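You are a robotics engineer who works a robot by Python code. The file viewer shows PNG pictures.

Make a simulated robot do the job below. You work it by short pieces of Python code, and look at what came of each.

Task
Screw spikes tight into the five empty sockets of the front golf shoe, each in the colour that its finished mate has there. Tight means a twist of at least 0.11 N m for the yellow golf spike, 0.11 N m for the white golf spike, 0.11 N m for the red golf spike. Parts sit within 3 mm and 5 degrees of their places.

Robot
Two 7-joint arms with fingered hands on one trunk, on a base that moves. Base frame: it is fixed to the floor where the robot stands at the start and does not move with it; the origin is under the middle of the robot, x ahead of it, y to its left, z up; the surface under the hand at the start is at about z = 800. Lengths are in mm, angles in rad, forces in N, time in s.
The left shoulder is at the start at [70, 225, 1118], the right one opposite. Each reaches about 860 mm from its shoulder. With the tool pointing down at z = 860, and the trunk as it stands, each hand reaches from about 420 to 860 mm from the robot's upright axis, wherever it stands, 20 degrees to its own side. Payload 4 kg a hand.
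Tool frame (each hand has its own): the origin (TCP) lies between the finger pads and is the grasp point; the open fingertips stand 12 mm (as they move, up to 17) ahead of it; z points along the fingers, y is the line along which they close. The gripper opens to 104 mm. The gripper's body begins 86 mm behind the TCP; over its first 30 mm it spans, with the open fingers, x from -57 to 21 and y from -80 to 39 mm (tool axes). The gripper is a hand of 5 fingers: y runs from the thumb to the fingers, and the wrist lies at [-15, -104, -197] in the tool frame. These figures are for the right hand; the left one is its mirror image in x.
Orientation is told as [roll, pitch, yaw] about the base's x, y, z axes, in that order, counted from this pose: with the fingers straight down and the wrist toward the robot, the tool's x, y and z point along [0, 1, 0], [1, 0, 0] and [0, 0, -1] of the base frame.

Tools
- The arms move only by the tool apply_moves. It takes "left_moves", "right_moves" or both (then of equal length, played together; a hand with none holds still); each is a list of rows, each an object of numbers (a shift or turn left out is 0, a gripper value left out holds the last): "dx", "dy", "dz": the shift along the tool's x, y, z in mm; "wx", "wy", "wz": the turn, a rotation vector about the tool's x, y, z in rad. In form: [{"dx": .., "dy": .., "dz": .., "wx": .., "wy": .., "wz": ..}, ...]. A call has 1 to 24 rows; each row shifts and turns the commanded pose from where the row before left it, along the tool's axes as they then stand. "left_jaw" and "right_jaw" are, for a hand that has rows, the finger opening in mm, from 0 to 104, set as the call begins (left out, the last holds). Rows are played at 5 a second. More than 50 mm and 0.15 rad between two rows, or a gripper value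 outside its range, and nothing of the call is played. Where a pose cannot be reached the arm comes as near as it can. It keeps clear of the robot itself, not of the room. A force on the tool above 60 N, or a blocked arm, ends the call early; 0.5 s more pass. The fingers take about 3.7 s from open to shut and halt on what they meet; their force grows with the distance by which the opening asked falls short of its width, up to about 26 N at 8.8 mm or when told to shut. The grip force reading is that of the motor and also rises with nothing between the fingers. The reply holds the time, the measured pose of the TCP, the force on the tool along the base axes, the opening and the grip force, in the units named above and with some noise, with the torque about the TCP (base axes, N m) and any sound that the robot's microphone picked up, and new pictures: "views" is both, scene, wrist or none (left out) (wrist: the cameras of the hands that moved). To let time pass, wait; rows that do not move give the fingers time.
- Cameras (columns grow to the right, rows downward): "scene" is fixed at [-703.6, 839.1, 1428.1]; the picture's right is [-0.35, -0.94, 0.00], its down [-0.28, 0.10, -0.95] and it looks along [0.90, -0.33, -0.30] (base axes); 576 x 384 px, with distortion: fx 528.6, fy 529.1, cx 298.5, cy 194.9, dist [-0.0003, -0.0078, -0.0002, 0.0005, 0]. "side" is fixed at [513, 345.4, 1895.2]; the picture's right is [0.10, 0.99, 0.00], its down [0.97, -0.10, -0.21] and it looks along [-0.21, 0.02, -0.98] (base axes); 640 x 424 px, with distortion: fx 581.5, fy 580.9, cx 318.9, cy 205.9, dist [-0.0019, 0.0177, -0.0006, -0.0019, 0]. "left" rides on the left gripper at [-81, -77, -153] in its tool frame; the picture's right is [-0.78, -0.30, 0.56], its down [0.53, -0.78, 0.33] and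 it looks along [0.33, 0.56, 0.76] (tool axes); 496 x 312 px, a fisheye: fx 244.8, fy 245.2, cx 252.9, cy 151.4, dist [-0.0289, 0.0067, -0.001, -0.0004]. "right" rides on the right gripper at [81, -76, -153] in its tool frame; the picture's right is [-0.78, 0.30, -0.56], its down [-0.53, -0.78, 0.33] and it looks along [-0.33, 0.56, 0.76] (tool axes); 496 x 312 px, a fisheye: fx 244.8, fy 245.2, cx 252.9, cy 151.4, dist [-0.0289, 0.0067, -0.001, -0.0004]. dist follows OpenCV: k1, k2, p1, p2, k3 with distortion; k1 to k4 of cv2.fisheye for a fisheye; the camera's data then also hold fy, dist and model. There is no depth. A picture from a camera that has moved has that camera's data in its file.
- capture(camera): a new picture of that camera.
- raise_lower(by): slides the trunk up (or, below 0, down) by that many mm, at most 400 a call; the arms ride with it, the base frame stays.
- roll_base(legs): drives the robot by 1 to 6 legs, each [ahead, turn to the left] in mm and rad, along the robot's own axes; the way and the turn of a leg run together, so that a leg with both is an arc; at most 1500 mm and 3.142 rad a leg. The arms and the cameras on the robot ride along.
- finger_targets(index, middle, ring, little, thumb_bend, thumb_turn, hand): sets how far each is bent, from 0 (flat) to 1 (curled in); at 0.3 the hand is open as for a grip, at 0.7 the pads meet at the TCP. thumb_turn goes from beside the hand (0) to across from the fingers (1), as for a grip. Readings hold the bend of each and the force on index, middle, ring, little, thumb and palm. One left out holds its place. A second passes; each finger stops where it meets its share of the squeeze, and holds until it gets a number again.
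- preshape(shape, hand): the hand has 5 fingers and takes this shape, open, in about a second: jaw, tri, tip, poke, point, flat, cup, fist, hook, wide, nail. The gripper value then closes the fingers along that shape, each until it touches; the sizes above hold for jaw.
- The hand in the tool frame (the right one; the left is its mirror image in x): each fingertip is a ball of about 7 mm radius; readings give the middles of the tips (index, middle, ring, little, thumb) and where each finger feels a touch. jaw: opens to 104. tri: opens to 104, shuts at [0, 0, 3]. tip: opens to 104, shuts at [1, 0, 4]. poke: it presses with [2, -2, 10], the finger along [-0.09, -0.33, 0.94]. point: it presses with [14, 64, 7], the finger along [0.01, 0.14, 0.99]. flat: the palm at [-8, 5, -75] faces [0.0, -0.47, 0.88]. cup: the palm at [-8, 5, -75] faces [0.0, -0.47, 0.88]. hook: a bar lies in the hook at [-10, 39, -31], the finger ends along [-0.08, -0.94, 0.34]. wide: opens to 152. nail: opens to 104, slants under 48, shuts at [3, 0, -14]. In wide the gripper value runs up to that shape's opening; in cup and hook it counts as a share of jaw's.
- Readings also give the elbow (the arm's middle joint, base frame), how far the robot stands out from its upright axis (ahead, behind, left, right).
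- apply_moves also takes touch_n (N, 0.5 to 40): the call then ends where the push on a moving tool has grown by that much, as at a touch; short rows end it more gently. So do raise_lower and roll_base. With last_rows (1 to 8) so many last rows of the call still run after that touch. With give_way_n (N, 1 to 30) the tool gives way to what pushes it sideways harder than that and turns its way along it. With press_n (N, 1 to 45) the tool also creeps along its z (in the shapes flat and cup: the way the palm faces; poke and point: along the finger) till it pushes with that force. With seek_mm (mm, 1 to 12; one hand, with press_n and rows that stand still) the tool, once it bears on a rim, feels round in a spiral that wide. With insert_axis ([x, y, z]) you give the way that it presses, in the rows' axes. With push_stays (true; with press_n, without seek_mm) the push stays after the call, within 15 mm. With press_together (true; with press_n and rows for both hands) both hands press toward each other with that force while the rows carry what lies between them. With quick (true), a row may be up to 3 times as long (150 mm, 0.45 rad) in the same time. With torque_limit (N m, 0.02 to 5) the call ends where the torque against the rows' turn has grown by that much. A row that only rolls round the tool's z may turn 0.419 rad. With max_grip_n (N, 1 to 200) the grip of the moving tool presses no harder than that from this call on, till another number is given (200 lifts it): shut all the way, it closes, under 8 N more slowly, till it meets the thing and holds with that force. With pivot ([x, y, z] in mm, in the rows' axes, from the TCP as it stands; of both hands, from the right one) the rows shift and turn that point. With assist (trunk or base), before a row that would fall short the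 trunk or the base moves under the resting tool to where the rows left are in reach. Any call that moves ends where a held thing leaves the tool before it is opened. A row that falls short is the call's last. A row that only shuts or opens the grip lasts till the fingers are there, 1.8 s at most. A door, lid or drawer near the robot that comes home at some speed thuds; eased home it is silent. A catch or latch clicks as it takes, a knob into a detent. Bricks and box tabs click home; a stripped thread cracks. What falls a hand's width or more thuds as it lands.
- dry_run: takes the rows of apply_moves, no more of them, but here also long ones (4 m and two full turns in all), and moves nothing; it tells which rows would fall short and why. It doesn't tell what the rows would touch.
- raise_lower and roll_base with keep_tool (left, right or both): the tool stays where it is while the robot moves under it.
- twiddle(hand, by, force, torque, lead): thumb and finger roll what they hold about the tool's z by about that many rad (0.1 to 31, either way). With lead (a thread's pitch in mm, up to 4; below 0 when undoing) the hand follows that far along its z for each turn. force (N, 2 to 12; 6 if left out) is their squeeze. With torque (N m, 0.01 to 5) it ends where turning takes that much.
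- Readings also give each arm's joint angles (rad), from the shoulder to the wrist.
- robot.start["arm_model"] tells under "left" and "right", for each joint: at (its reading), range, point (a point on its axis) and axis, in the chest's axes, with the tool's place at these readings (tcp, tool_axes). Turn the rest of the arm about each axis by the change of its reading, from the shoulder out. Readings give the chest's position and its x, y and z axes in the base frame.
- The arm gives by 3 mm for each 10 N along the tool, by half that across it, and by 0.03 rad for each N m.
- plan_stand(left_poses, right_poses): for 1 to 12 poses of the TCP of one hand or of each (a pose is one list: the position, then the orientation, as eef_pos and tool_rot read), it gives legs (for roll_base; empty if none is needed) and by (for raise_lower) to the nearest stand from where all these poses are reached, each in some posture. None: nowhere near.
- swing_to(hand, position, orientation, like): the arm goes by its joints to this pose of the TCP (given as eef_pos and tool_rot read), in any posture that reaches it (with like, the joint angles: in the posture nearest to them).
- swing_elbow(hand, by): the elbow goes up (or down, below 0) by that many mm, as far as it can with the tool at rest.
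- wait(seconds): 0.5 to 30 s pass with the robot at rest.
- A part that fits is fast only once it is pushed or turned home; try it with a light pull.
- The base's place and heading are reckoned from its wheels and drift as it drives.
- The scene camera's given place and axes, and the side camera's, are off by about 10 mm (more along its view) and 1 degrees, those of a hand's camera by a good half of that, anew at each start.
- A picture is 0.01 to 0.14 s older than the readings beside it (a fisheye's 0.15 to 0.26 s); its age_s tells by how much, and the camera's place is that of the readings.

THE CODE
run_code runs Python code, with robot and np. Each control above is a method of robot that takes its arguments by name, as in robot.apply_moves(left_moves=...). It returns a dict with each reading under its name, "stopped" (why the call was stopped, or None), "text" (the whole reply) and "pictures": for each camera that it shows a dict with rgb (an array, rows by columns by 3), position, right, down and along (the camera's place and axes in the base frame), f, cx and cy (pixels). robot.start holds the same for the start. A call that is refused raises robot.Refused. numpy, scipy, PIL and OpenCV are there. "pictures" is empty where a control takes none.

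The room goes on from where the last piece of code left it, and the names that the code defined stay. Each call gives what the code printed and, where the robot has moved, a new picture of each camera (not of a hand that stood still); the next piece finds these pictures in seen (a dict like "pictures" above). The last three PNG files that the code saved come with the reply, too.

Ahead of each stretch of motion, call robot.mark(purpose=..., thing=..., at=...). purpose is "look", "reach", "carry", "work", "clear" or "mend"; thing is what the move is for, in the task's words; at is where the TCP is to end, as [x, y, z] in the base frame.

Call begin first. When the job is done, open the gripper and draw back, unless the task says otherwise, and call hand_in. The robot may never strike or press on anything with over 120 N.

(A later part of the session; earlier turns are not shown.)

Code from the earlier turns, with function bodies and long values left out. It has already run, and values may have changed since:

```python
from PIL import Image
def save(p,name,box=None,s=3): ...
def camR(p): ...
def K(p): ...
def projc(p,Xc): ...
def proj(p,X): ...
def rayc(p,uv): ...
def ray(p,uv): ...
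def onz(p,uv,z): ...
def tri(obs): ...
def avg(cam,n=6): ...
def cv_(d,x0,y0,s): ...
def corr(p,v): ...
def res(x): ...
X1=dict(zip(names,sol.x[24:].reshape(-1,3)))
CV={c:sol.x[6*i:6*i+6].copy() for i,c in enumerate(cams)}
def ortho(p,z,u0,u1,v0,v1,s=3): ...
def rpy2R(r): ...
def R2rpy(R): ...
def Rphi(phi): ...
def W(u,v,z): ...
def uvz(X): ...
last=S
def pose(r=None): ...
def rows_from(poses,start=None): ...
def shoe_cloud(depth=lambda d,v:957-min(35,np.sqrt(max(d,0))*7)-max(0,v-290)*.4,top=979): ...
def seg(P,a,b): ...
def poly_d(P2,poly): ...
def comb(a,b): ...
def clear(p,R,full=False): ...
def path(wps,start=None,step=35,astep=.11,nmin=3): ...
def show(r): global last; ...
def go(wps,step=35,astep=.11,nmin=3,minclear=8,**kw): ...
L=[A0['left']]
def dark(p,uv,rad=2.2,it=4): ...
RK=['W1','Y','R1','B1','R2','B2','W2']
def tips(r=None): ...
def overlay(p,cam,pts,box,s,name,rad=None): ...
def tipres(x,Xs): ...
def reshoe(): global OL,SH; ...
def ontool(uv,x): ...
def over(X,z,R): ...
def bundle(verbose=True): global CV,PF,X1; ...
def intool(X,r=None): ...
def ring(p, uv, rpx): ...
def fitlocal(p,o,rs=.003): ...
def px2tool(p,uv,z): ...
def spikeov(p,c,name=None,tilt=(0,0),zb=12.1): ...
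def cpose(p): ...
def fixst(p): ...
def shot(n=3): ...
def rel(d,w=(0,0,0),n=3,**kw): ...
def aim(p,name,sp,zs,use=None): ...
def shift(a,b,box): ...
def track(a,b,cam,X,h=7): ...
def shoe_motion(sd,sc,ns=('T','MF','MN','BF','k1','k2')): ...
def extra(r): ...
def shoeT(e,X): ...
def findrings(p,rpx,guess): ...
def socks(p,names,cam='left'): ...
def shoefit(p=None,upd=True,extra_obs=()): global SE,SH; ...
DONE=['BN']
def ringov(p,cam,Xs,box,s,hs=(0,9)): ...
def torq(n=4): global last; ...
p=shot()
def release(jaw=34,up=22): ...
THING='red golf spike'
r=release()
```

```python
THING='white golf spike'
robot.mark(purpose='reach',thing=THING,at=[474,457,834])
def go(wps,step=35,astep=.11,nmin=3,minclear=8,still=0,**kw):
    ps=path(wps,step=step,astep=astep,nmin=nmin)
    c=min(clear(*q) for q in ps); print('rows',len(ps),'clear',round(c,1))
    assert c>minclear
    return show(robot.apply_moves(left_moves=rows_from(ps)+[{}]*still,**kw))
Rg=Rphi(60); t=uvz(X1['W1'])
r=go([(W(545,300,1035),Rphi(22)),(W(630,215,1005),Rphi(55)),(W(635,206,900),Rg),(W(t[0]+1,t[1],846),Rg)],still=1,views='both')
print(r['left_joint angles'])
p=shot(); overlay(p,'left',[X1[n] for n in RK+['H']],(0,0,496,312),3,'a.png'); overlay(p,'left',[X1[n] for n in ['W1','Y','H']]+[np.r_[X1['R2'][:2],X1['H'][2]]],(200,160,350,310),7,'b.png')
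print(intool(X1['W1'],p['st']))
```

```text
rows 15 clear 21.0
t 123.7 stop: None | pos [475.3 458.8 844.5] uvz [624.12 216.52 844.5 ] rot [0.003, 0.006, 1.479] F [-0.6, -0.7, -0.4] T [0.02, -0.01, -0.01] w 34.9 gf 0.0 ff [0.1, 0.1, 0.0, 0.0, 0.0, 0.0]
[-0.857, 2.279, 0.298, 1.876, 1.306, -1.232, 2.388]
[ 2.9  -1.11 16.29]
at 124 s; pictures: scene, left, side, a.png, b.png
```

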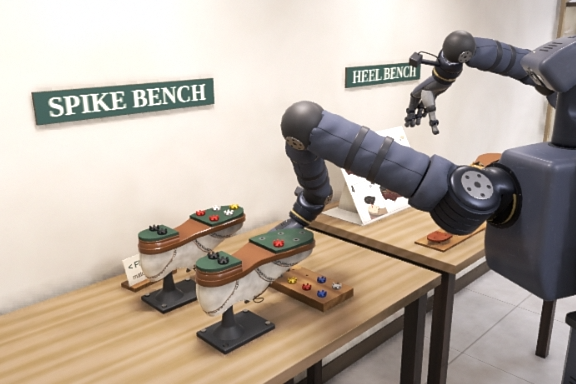

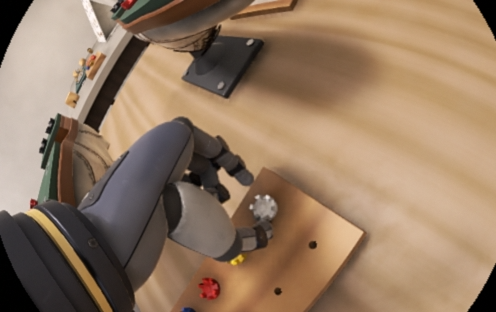

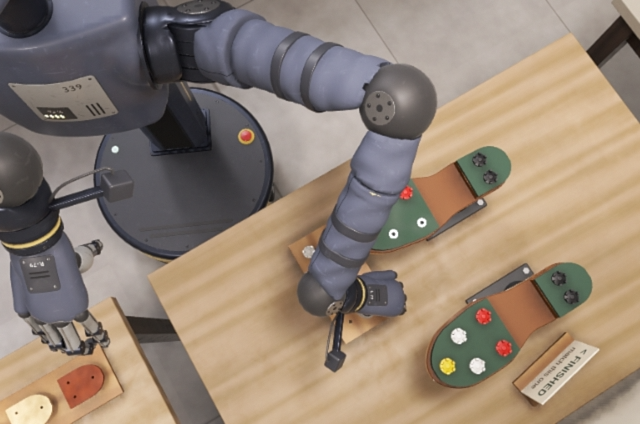

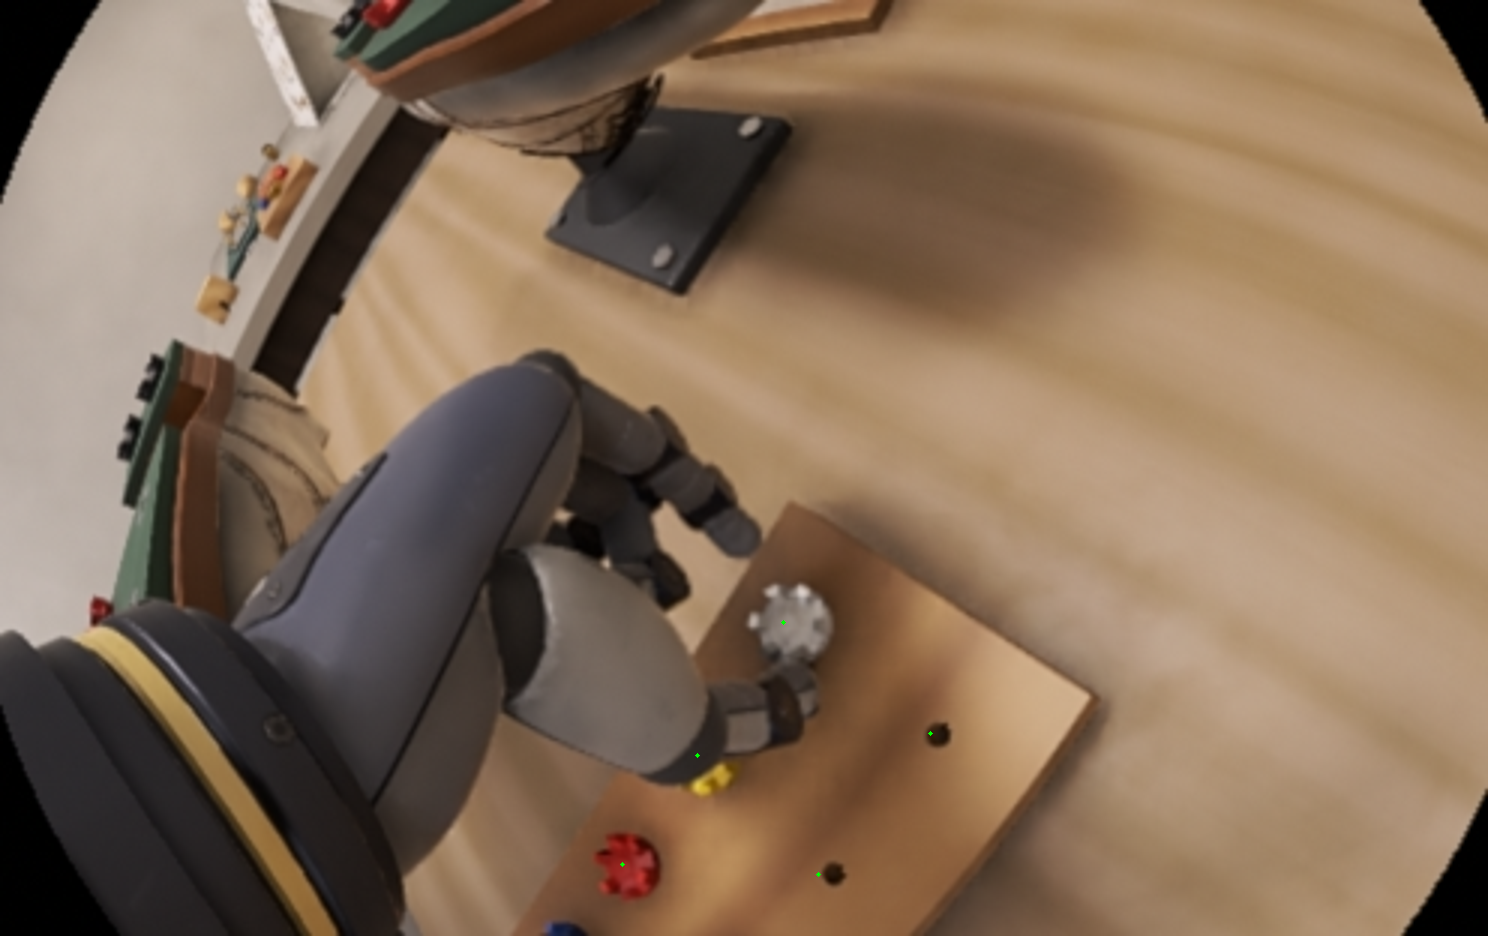

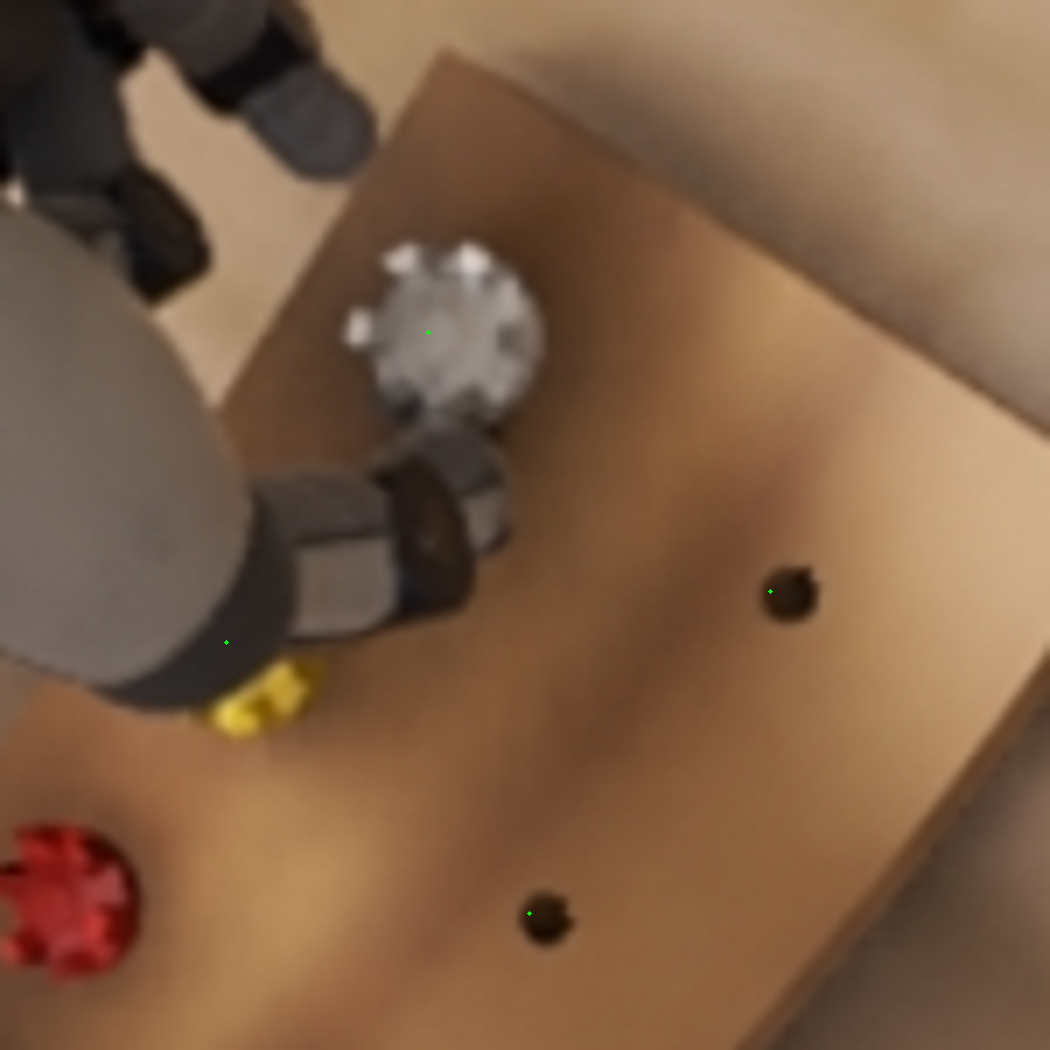

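```python
import time
time.sleep(.5)
p=shot()
X1['H2']=np.r_[X1['R2'][:2],X1['H'][2]]
def holes(p,names):
    q=corr(p,CV['left']); return {n:dark(p,dark(p,proj(q,X1[n])[0],8),6) for n in names}
o=holes(p,['H','H2']); print(o,holes(L[-2],['H','H2']))
f=fitlocal(p,o,.002); print(f(X1['W1']),intool(X1['W1']),intool(X1['W1'],p['st']))
```

```text
{'H': array([312.46, 244.58]), 'H2': array([277.54, 291.08])} {'H': array([312.46, 244.58]), 'H2': array([277.53, 291.09])}
local e [ 1.77 -1.69 -0.35] [-0.11  0.05  0.09] cost 2.4 ['H', 'H2']
[ 0.97 -2.63 16.65] [ 1.48 -1.2  17.5 ] [ 2.9  -1.11 16.29]
at 124 s; pictures: none, as the robot has not moved
```

```python
r=show(robot.apply_moves(left_moves=[dict(dx=1.4,dy=-1.3,dz=4,wx=-.003,wy=-.002),dict(dz=3)]+[dict(dz=.7)]*8,touch_n=1.5)); extra(r)
p=shot(); o=holes(p,['H','H2']); f=fitlocal(p,o,.002); c=f(X1['W1']); print(c,intool(X1['W1']))
spikeov(p,c,'a.png',zb=c[2]+5.05);
```

```text
t 126.4 stop: stopped in row 10 (left hand): the force on the tool changed by as much as was asked; the commanded pose now lies on the row's line, as far along as the tool got | pos [472.8 456.8 834.2] uvz [621.01 215.75 834.2 ] rot [0.0, -0.001, 1.48] F [-0.6, 0.0, 1.1] T [-0.01, 0.02, 0.0] w 34.9 gf 0.1 ff [0.5, 0.0, 0.0, 0.0, 0.1, 0.0]
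  > left joints allow a turn about the tool's z of: [6.283, -1.571]
  > stopped in row 10 (left hand): the force on the tool changed by as much as was asked; the commanded pose now lies on the row's line, as far along as the tool got
   [0.2, 23.7, 4.1] [-0.5, -25.5, 3.1] [[-2.5, 26.1, 11.9], None, None, None, None]
local e [ 0.86 -1.8  -0.35] [-0.01  0.01  0.19] cost 1.6 ['H', 'H2']
[-0.91 -0.22  6.48] [-0.77  0.91  7.18]
at 126 s; pictures: scene, left, side, a.png
```

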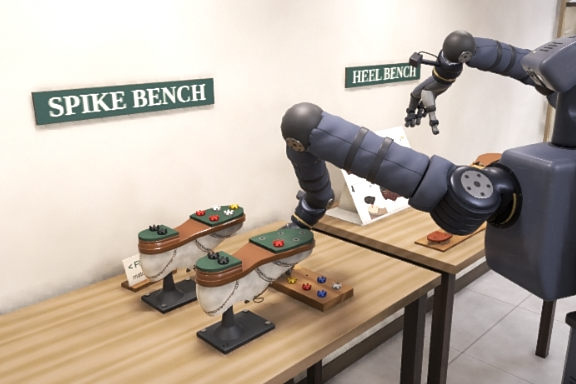

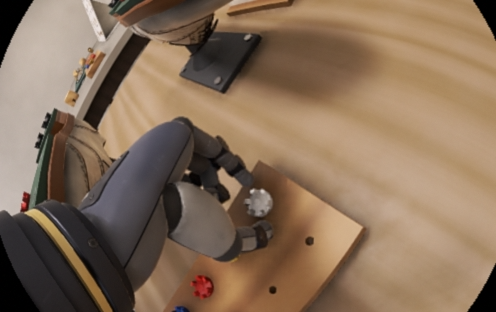

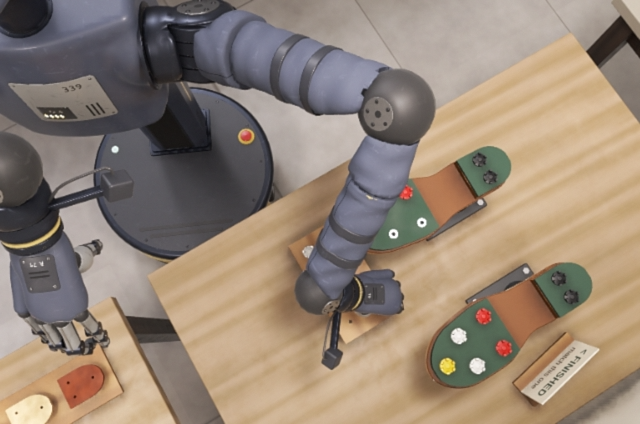

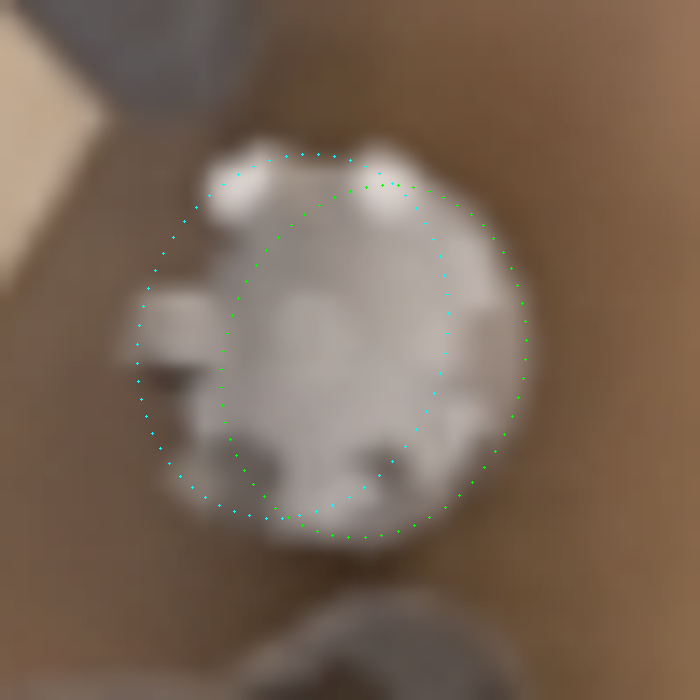

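```python
def pinch():
    r=show(robot.apply_moves(left_moves=[{}]*6,left_jaw=0,max_grip_n=7)); extra(r); return r
r=pinch(); pg=shot()
assert 16<r['left_gripper_width']<22
robot.mark(purpose='carry',thing=THING,at=[float(x) for x in np.round(X1['MF']+[0,0,16])])
p0,Rc=pose()
r=go([(p0+[0,0,14],Rc)],step=7); extra(r)
assert r['stopped'] is None and r['left_gripper_width']>15.5
Rs=Rphi(30)
r=go([(W(632,207,890),Rphi(60)),(W(628,212,990),Rphi(52)),(W(580,255,1027),Rphi(38)),(np.r_[X1['MF'][:2],1012]-Rs@[-1,-.4,0],Rs)],still=3,views='both'); extra(r)
p=shot(); sp=(-1,-.4); d,w=aim(p,'MF',sp,21)
Image.fromarray(np.hstack([spikeov(pg,sp),spikeov(p,sp)])).save('a.png')
def scv(n,name='b.png'):
    sc=avg('scene',4); uv=np.round(proj(corr(sc,CV['scene']),X1[n])[0]).astype(int); overlay(sc,'scene',[X1[n]+[0,0,h] for h in (0,10,20,30)],(uv[0]-25,uv[1]-35,uv[0]+25,uv[1]+15),14,name)
scv('MF')
```

```text
t 128.5 stop: None | pos [472.8 456.7 834.2] uvz [620.97 215.66 834.2 ] rot [0.0, -0.001, 1.48] F [0.3, 0.1, 1.2] T [0.02, 0.0, 0.01] w 20.3 gf 2.7 ff [3.1, 0.1, 0.0, 0.1, 3.1, 0.0]
  > left joints allow a turn about the tool's z of: [6.283, -1.571]
   [0.0, 15.7, 3.9] [0.2, -17.8, 3.2] [[-1.5, 10.4, 3.2], None, None, None, [-1.9, -12.5, 3.4]]
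rows 4 clear 19.4
t 129.6 stop: None | pos [471.8 458.2 847.4] uvz [620.69 217.44 847.4 ] rot [-0.002, -0.003, 1.484] F [0.4, 0.4, 1.1] T [-0.03, 0.0, 0.02] w 20.3 gf 3.4 ff [2.7, 0.1, 0.0, 0.0, 2.7, 0.0]
  > left joints allow a turn about the tool's z of: [6.283, -1.571]
   [0.0, 15.7, 3.9] [0.2, -17.8, 3.2] [[-2.3, 11.3, 3.3], None, None, None, [-1.3, -12.1, 3.2]]
rows 10 clear 19.0
t 132.4 stop: None | pos [ 366.7  485.8 1013.1] uvz [ 536.93  286.66 1013.1 ] rot [-0.005, 0.002, 0.966] F [-0.1, 0.5, -0.2] T [0.02, -0.01, 0.02] w 18.6 gf 3.2 ff [2.5, 0.1, 0.0, 0.0, 2.5, 0.1]
  > left joints allow a turn about the tool's z of: [2.793, -2.269]
   [0.0, 15.7, 3.9] [-0.1, -17.6, 1.9] [[-2.3, 10.5, 3.6], None, None, None, [-1.9, -11.3, 3.1]]
local e [-0.77 -0.55  1.01] [ 0.19  0.17 -0.27] cost 0.8 ['T', 'MN', 'BF']
socket in tool [ 0.18 -1.39 30.08] tilt mrad [-2.32  4.35  0.  ] move [ 1.09 -1.04  9.07]
at 132 s; pictures: scene, left, side, a.png, b.png
```

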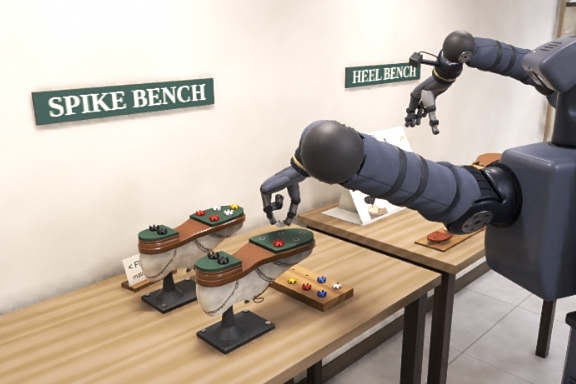

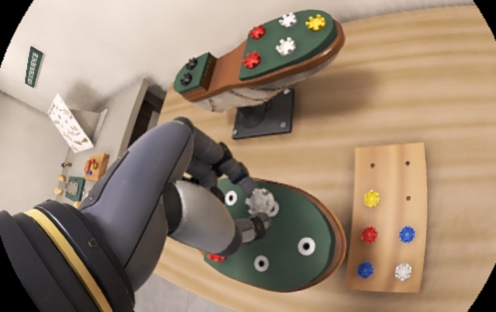

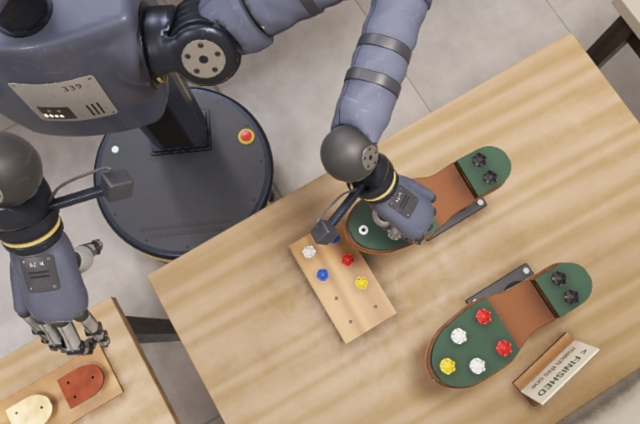

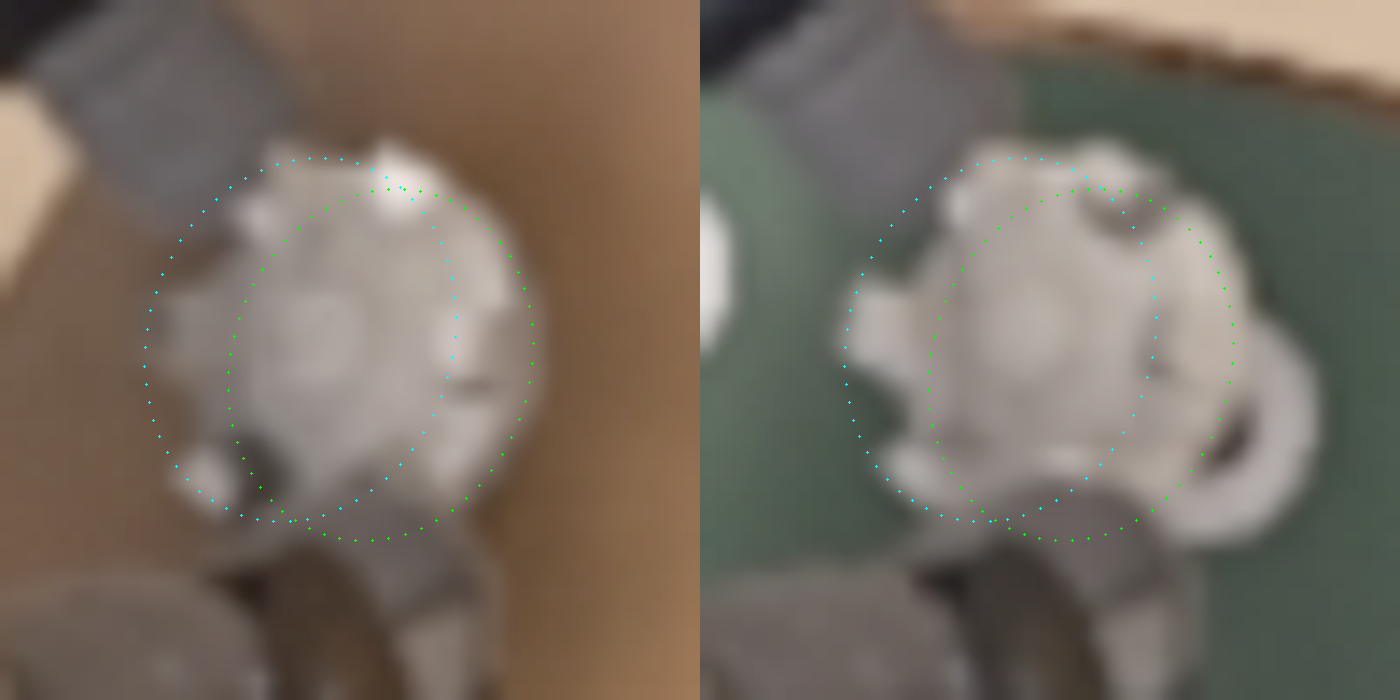

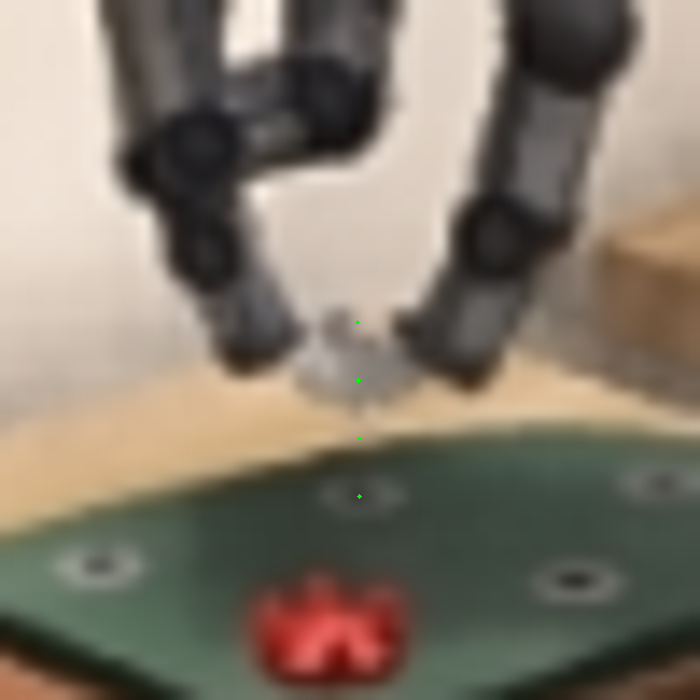

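```python
sp=(-1.7,-.4)
def approach(name,zs=20.5):
    d,w=aim(L[-1],name,sp,zs)
    r=show(robot.apply_moves(left_moves=[dict(dx=d[0]*.7,dy=d[1]*.7,dz=d[2]*.55,wx=w[0],wy=w[1]),dict(dx=d[0]*.3,dy=d[1]*.3,dz=d[2]*.33),dict(dz=d[2]*.12),{},{},{}]))
    p=shot(); return aim(p,name,sp,zs)
d,w=approach('MF'); spikeov(L[-1],sp,'a.png'); scv('MF')
```

```text
local e [-0.77 -0.55  1.01] [ 0.19  0.17 -0.27] cost 0.8 ['T', 'MN', 'BF']
socket in tool [ 0.18 -1.39 30.08] tilt mrad [-2.32  4.35  0.  ] move [ 1.79 -1.04  9.57]
t 133.6 stop: None | pos [ 364.8  485.4 1003.8] uvz [ 535.04  287.1  1003.8 ] rot [0.004, 0.003, 0.954] F [-0.1, 0.5, 0.2] T [-0.02, 0.01, 0.0] w 18.6 gf 3.5 ff [2.5, 0.0, 0.0, 0.1, 2.5, 0.1]
local e [ 0.03 -1.82 -0.04] [-0.01  0.12  0.36] cost 1.3 ['T', 'MN']
socket in tool [-2.38 -0.18 20.55] tilt mrad [-1.89 -4.61  0.  ] move [-0.58  0.18  0.06]
at 134 s; pictures: scene, left, side, a.png, b.png
```

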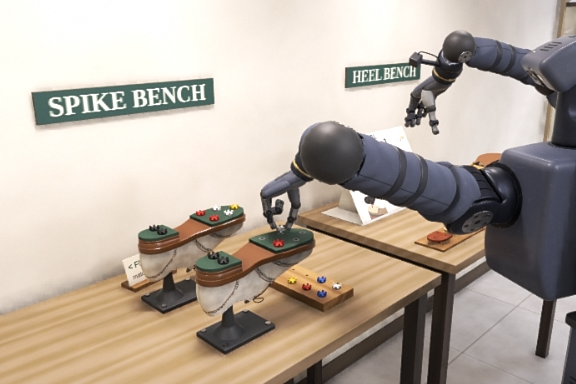

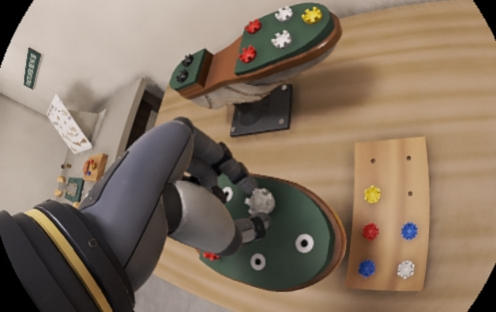

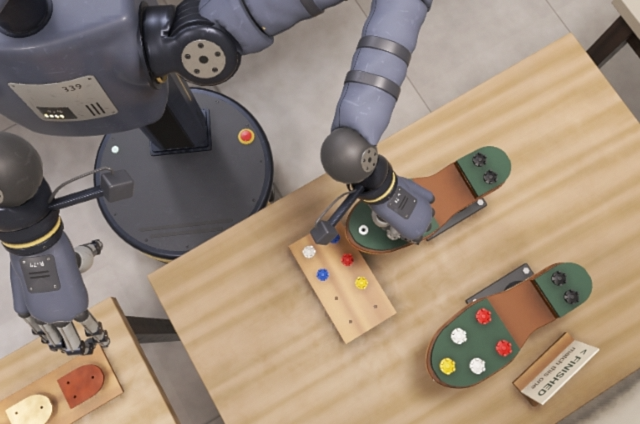

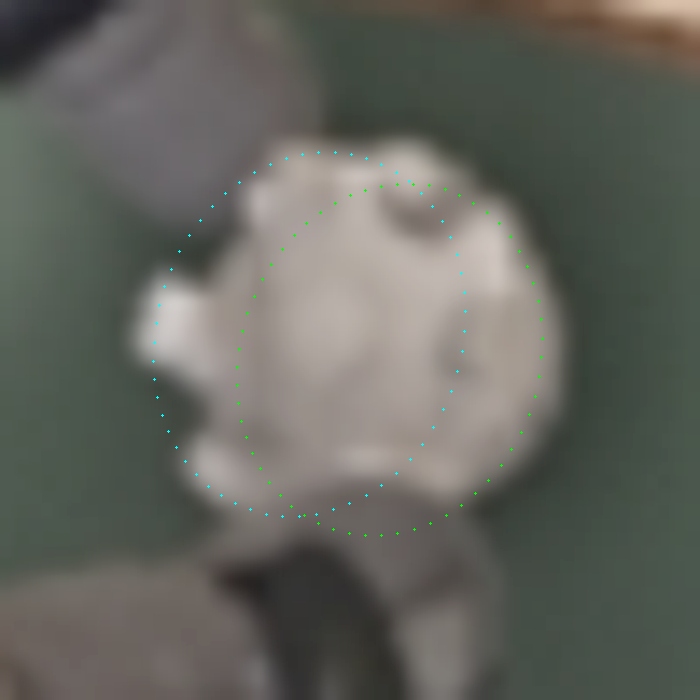

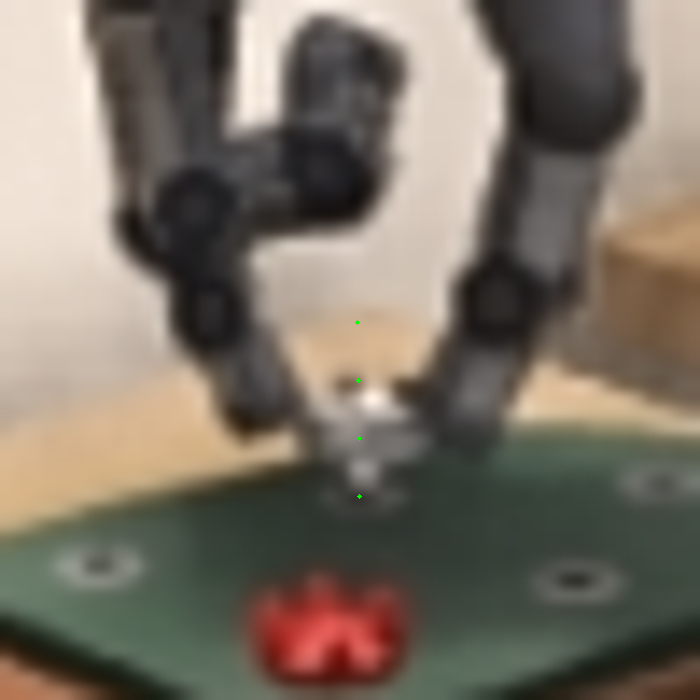

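```python
def lower(name,dx,dy):
    r=show(robot.apply_moves(left_moves=[dict(dx=dx,dy=dy,dz=1)]+[dict(dz=.8)]*8,touch_n=1.7)); extra(r)
    p=shot(); return aim(p,name,sp,12.3)
d,w=lower('MF',-.45,.4); Image.fromarray(np.hstack([spikeov(L[-2],sp),spikeov(L[-1],sp)])).save('a.png'); scv('MF')
```

```text
t 135.9 stop: stopped in row 9 (left hand): the force on the tool changed by as much as was asked; the commanded pose now lies on the row's line, as far along as the tool got | pos [365.3 486.9 997.7] uvz [536.12 288.25 997.7 ] rot [0.004, 0.003, 0.954] F [-0.4, 0.5, 0.3] T [0.02, 0.01, 0.02] w 20.1 gf 3.9 ff [3.7, 0.0, 0.0, 0.1, 3.2, 0.1]
  > left joints allow a turn about the tool's z of: [2.793, -2.094]
  > stopped in row 9 (left hand): the force on the tool changed by as much as was asked; the commanded pose now lies on the row's line, as far along as the tool got
   [0.0, 15.7, 3.9] [-0.1, -17.6, 1.9] [[-2.2, 11.0, 3.7], None, None, None, [-2.2, -10.1, 2.9]]
local e [ 0.88 -1.38 -0.11] [ 0.1   0.14 -0.07] cost 1.1 ['T', 'MN']
socket in tool [-2.61 -0.79 13.97] tilt mrad [-5.   -4.21  0.  ] move [-0.86 -0.45  1.68]
at 136 s; pictures: scene, left, side, a.png, b.png
```

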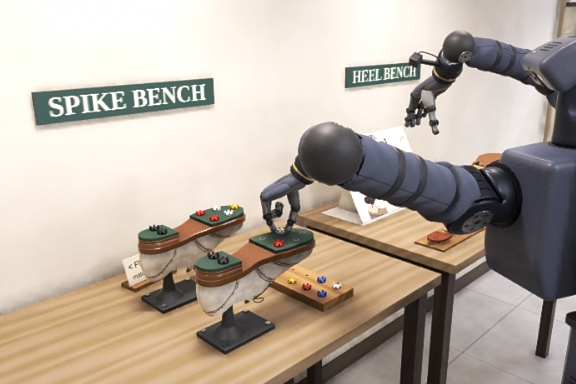

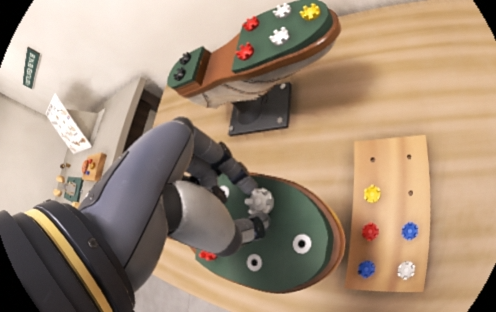

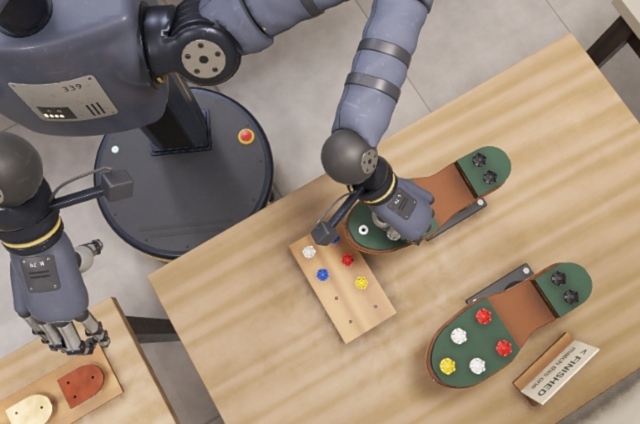

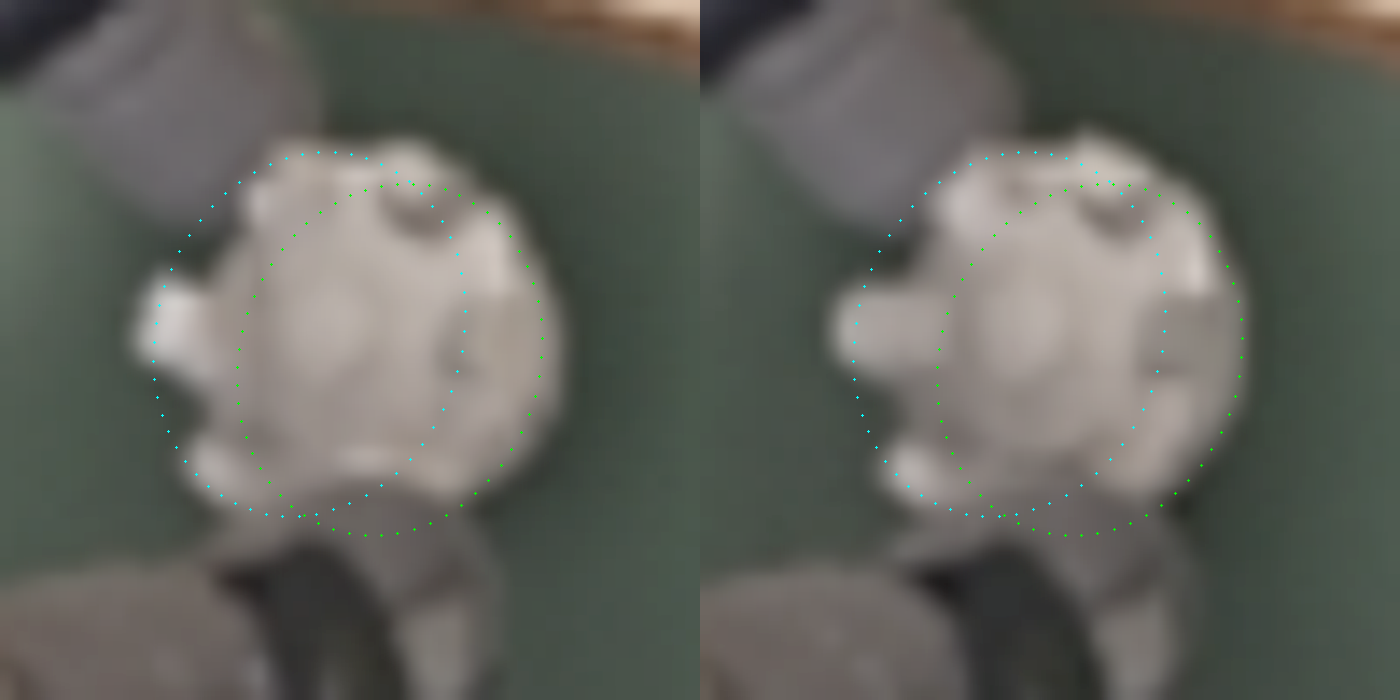

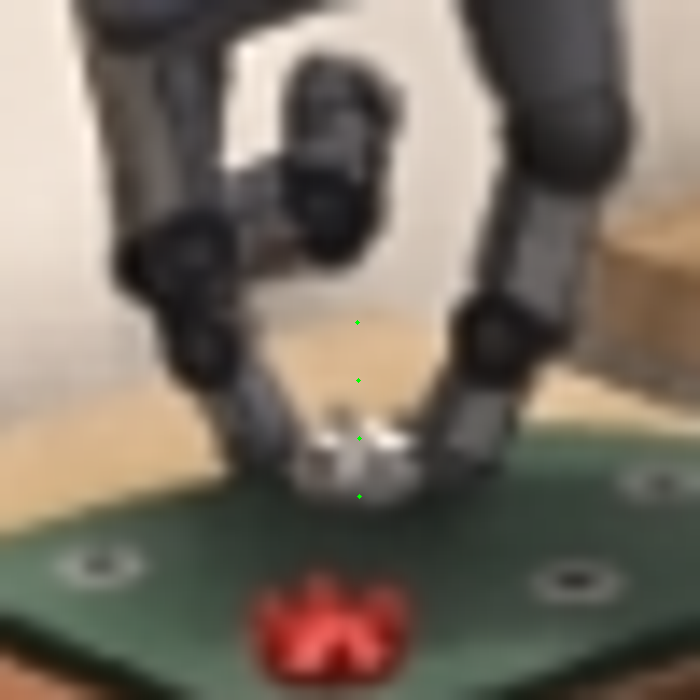

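```python
robot.mark(purpose='work',thing=THING,at=[float(x) for x in np.round(X1['MF']+[0,0,13])])
def tw(name,by,lead,torque=.08,force=6):
    r=show(robot.twiddle(hand='left',by=by,force=force,torque=torque,lead=lead)); extra(r)
    p=shot(); 
    if name not in DONE: DONE.append(name)
    shoefit(p); d,w=aim(p,name,(0,0),0); Image.fromarray(np.hstack([spikeov(L[-2],d,zb=d[2]),spikeov(L[-1],d,zb=d[2])])).save('a.png')
    sc=avg('scene',4); uv=np.round(proj(corr(sc,CV['scene']),X1[name])[0]).astype(int)
    Image.fromarray(ringov(sc,'scene',[X1[n] for n in DONE],(uv[0]-25,uv[1]-25,uv[0]+25,uv[1]+20),14)).save('b.png')
    return d
d=tw('MF',7,.7)
```

```text
t 160.3 stop: None | pos [365.9 485.9 996.8] uvz [536.25 287.09 996.8 ] rot [0.004, 0.003, 0.954] F [-0.6, 0.3, 0.1] T [0.01, 0.02, 0.0] w 29.0 gf 0.2 ff [0.0, 0.0, 0.1, 0.0, 0.0, 0.0]
  > fingers rolled: 6.999
  > strokes: 12
   [-0.1, 20.4, 3.5] [-0.7, -21.8, 2.9] None
shoe duvz [-0.26  0.91 -0.03] rot uvz deg [-0.02  0.34 -2.89] cost 4.0 ['T', 'k1', 'k1', 'k2', 'k2'] ['T', 'MN']
local e [-0.66 -1.56 -0.37] [-0.04 -0.03  0.42] cost 1.1 ['T', 'MN']
socket in tool [-1.53 -1.13 13.36] tilt mrad [-4.68 -5.95  0.  ] move [-1.53 -1.13 13.36]
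at 160 s; pictures: scene, left, side, a.png, b.png
```

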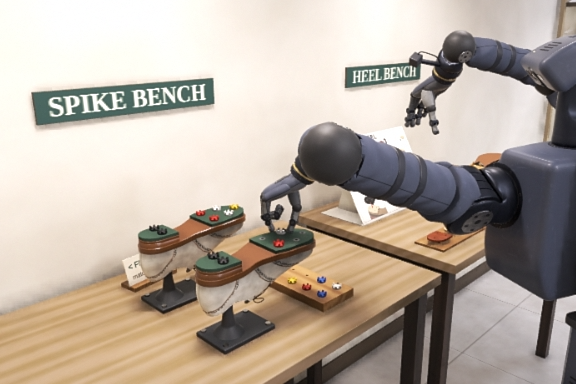

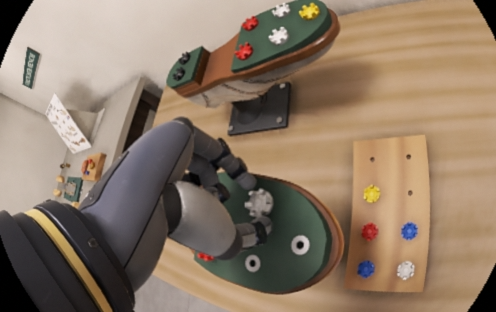

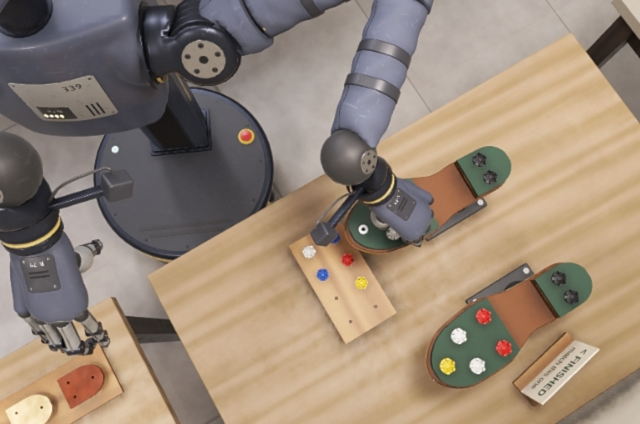

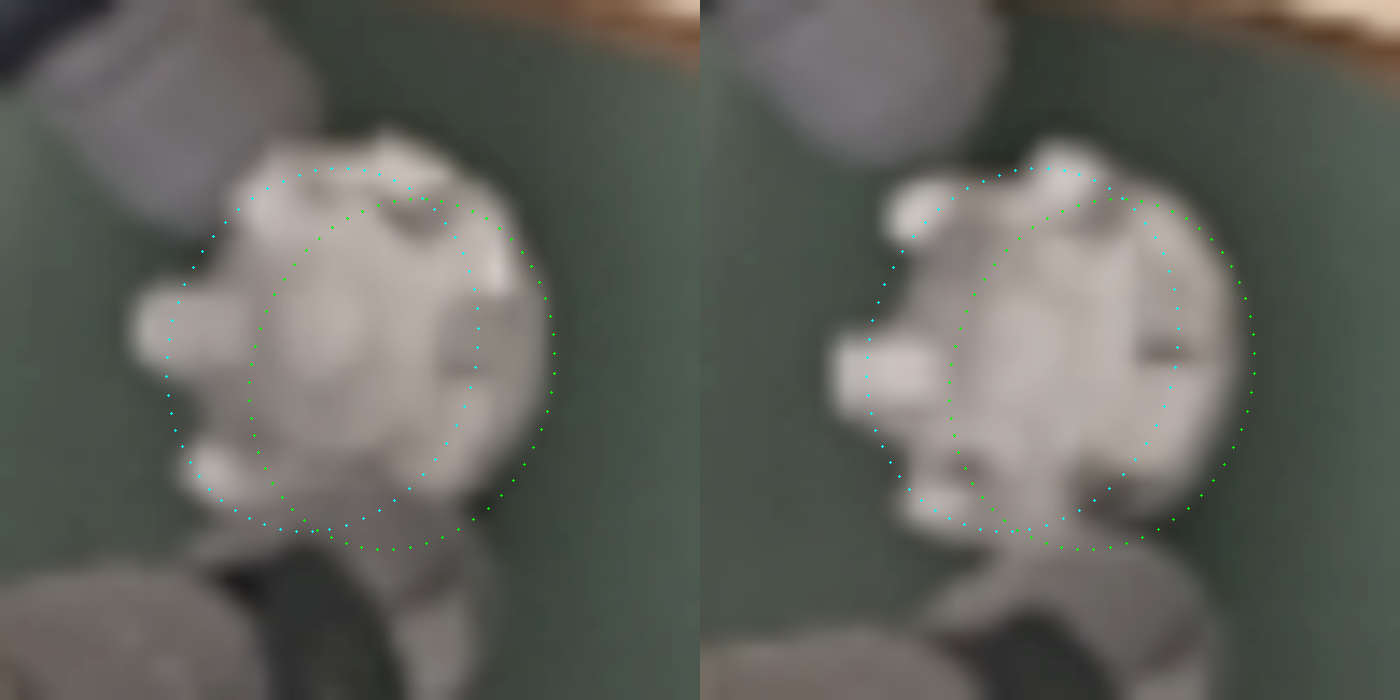

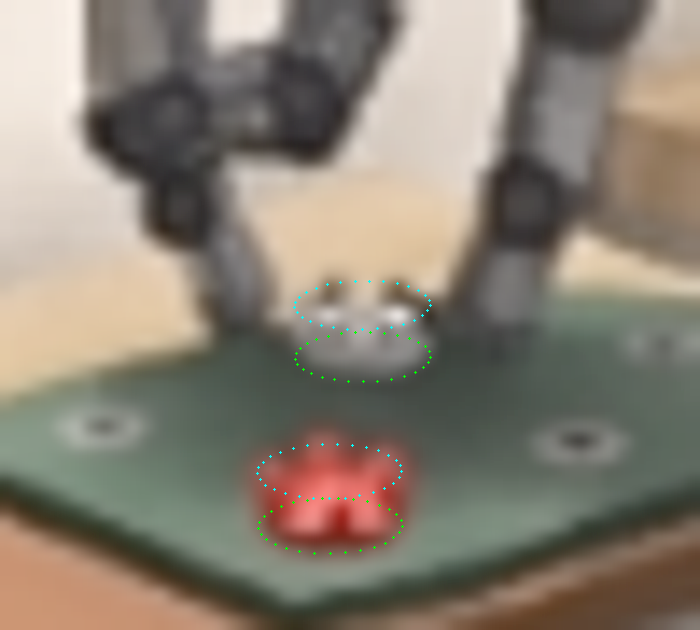

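```python
d=tw('MF',8,.15)
```

```text
t 189.0 stop: None | pos [366.2 485.3 998.2] uvz [536.27 286.42 998.2 ] rot [0.002, 0.002, 0.956] F [0.0, -0.2, 0.3] T [0.03, -0.02, 0.01] w 29.7 gf 0.0 ff [0.0, 0.0, 0.1, 0.1, 0.1, 0.0]
  > fingers rolled: 7.994
  > strokes: 13
   [-1.3, 19.7, 3.7] [0.5, -21.1, 3.0] None
shoe duvz [-0.18  1.13 -0.19] rot uvz deg [ 0.17  0.15 -2.98] cost 4.1 ['T', 'k1', 'k1', 'k2', 'k2'] ['T', 'MN']
local e [ 0.55 -1.26 -0.69] [-0.   -0.11  0.38] cost 0.9 ['T', 'MN']
socket in tool [-1.22 -1.4  15.  ] tilt mrad [-2.55 -1.52  0.  ] move [-1.22 -1.4  15.  ]
at 189 s; pictures: scene, side, a.png, b.png
```

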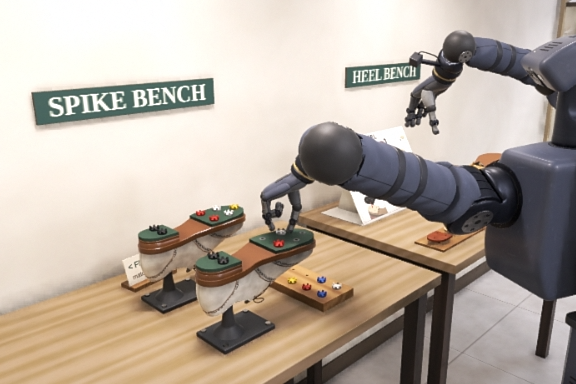

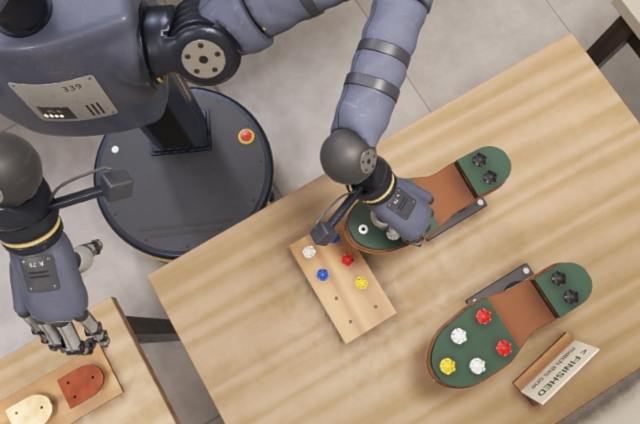

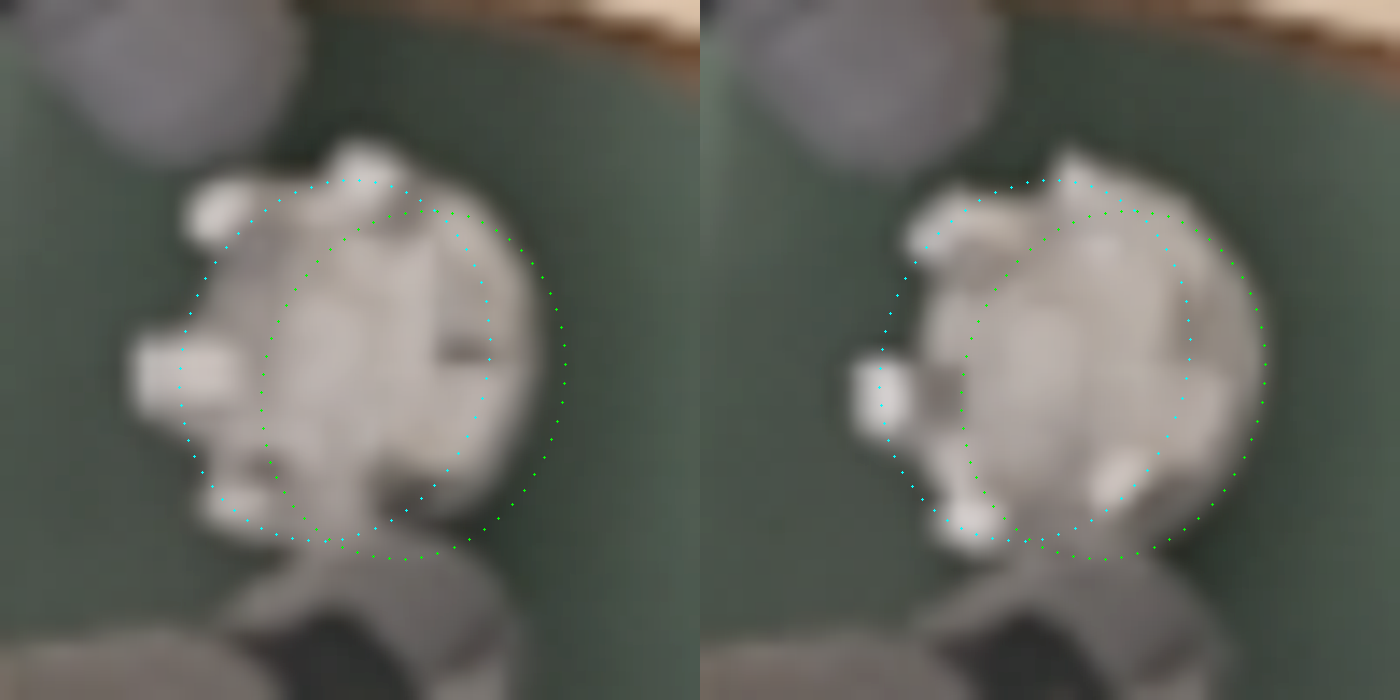

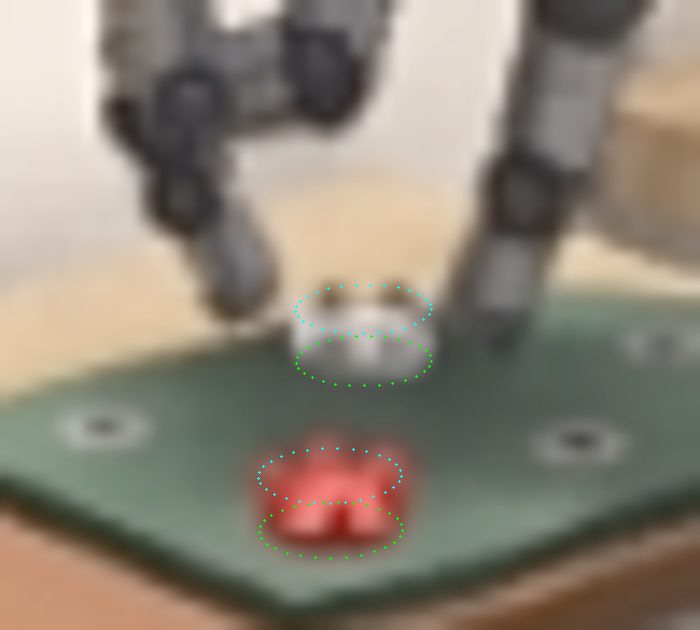

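```python
d=tw('MF',4.5,2.2)
```

```text
t 208.1 stop: the grip shut on nothing | pos [ 366.3  486.8 1001.9] uvz [ 536.99  287.74 1001.9 ] rot [0.003, -0.002, 0.956] F [1.2, 2.0, 3.4] T [0.03, 0.01, 0.02] w 5.1 gf 0.1 ff [3.1, 0.1, 0.0, 0.0, 0.6, 0.1]
  > fingers rolled: 2.461
  > strokes: 6
  > stopped: the grip shut on nothing
   [-1.2, 11.3, 5.0] [0.6, -10.3, 2.7] [[-0.6, 9.8, 10.5], None, None, None, [1.4, -12.1, 10.7]]
shoe duvz [-0.48  0.59  0.11] rot uvz deg [-0.19  0.56 -2.91] cost 2.0 ['T', 'k1', 'k1', 'k2', 'k2'] ['T', 'MN']
local e [ 0.28 -0.97 -0.17] [0.03 0.05 0.  ] cost 0.4 ['T', 'MN']
socket in tool [-1.32 -1.37 18.41] tilt mrad [ 0.63 -3.01  0.  ] move [-1.32 -1.37 18.41]
at 208 s; pictures: scene, left, side, a.png, b.png
```

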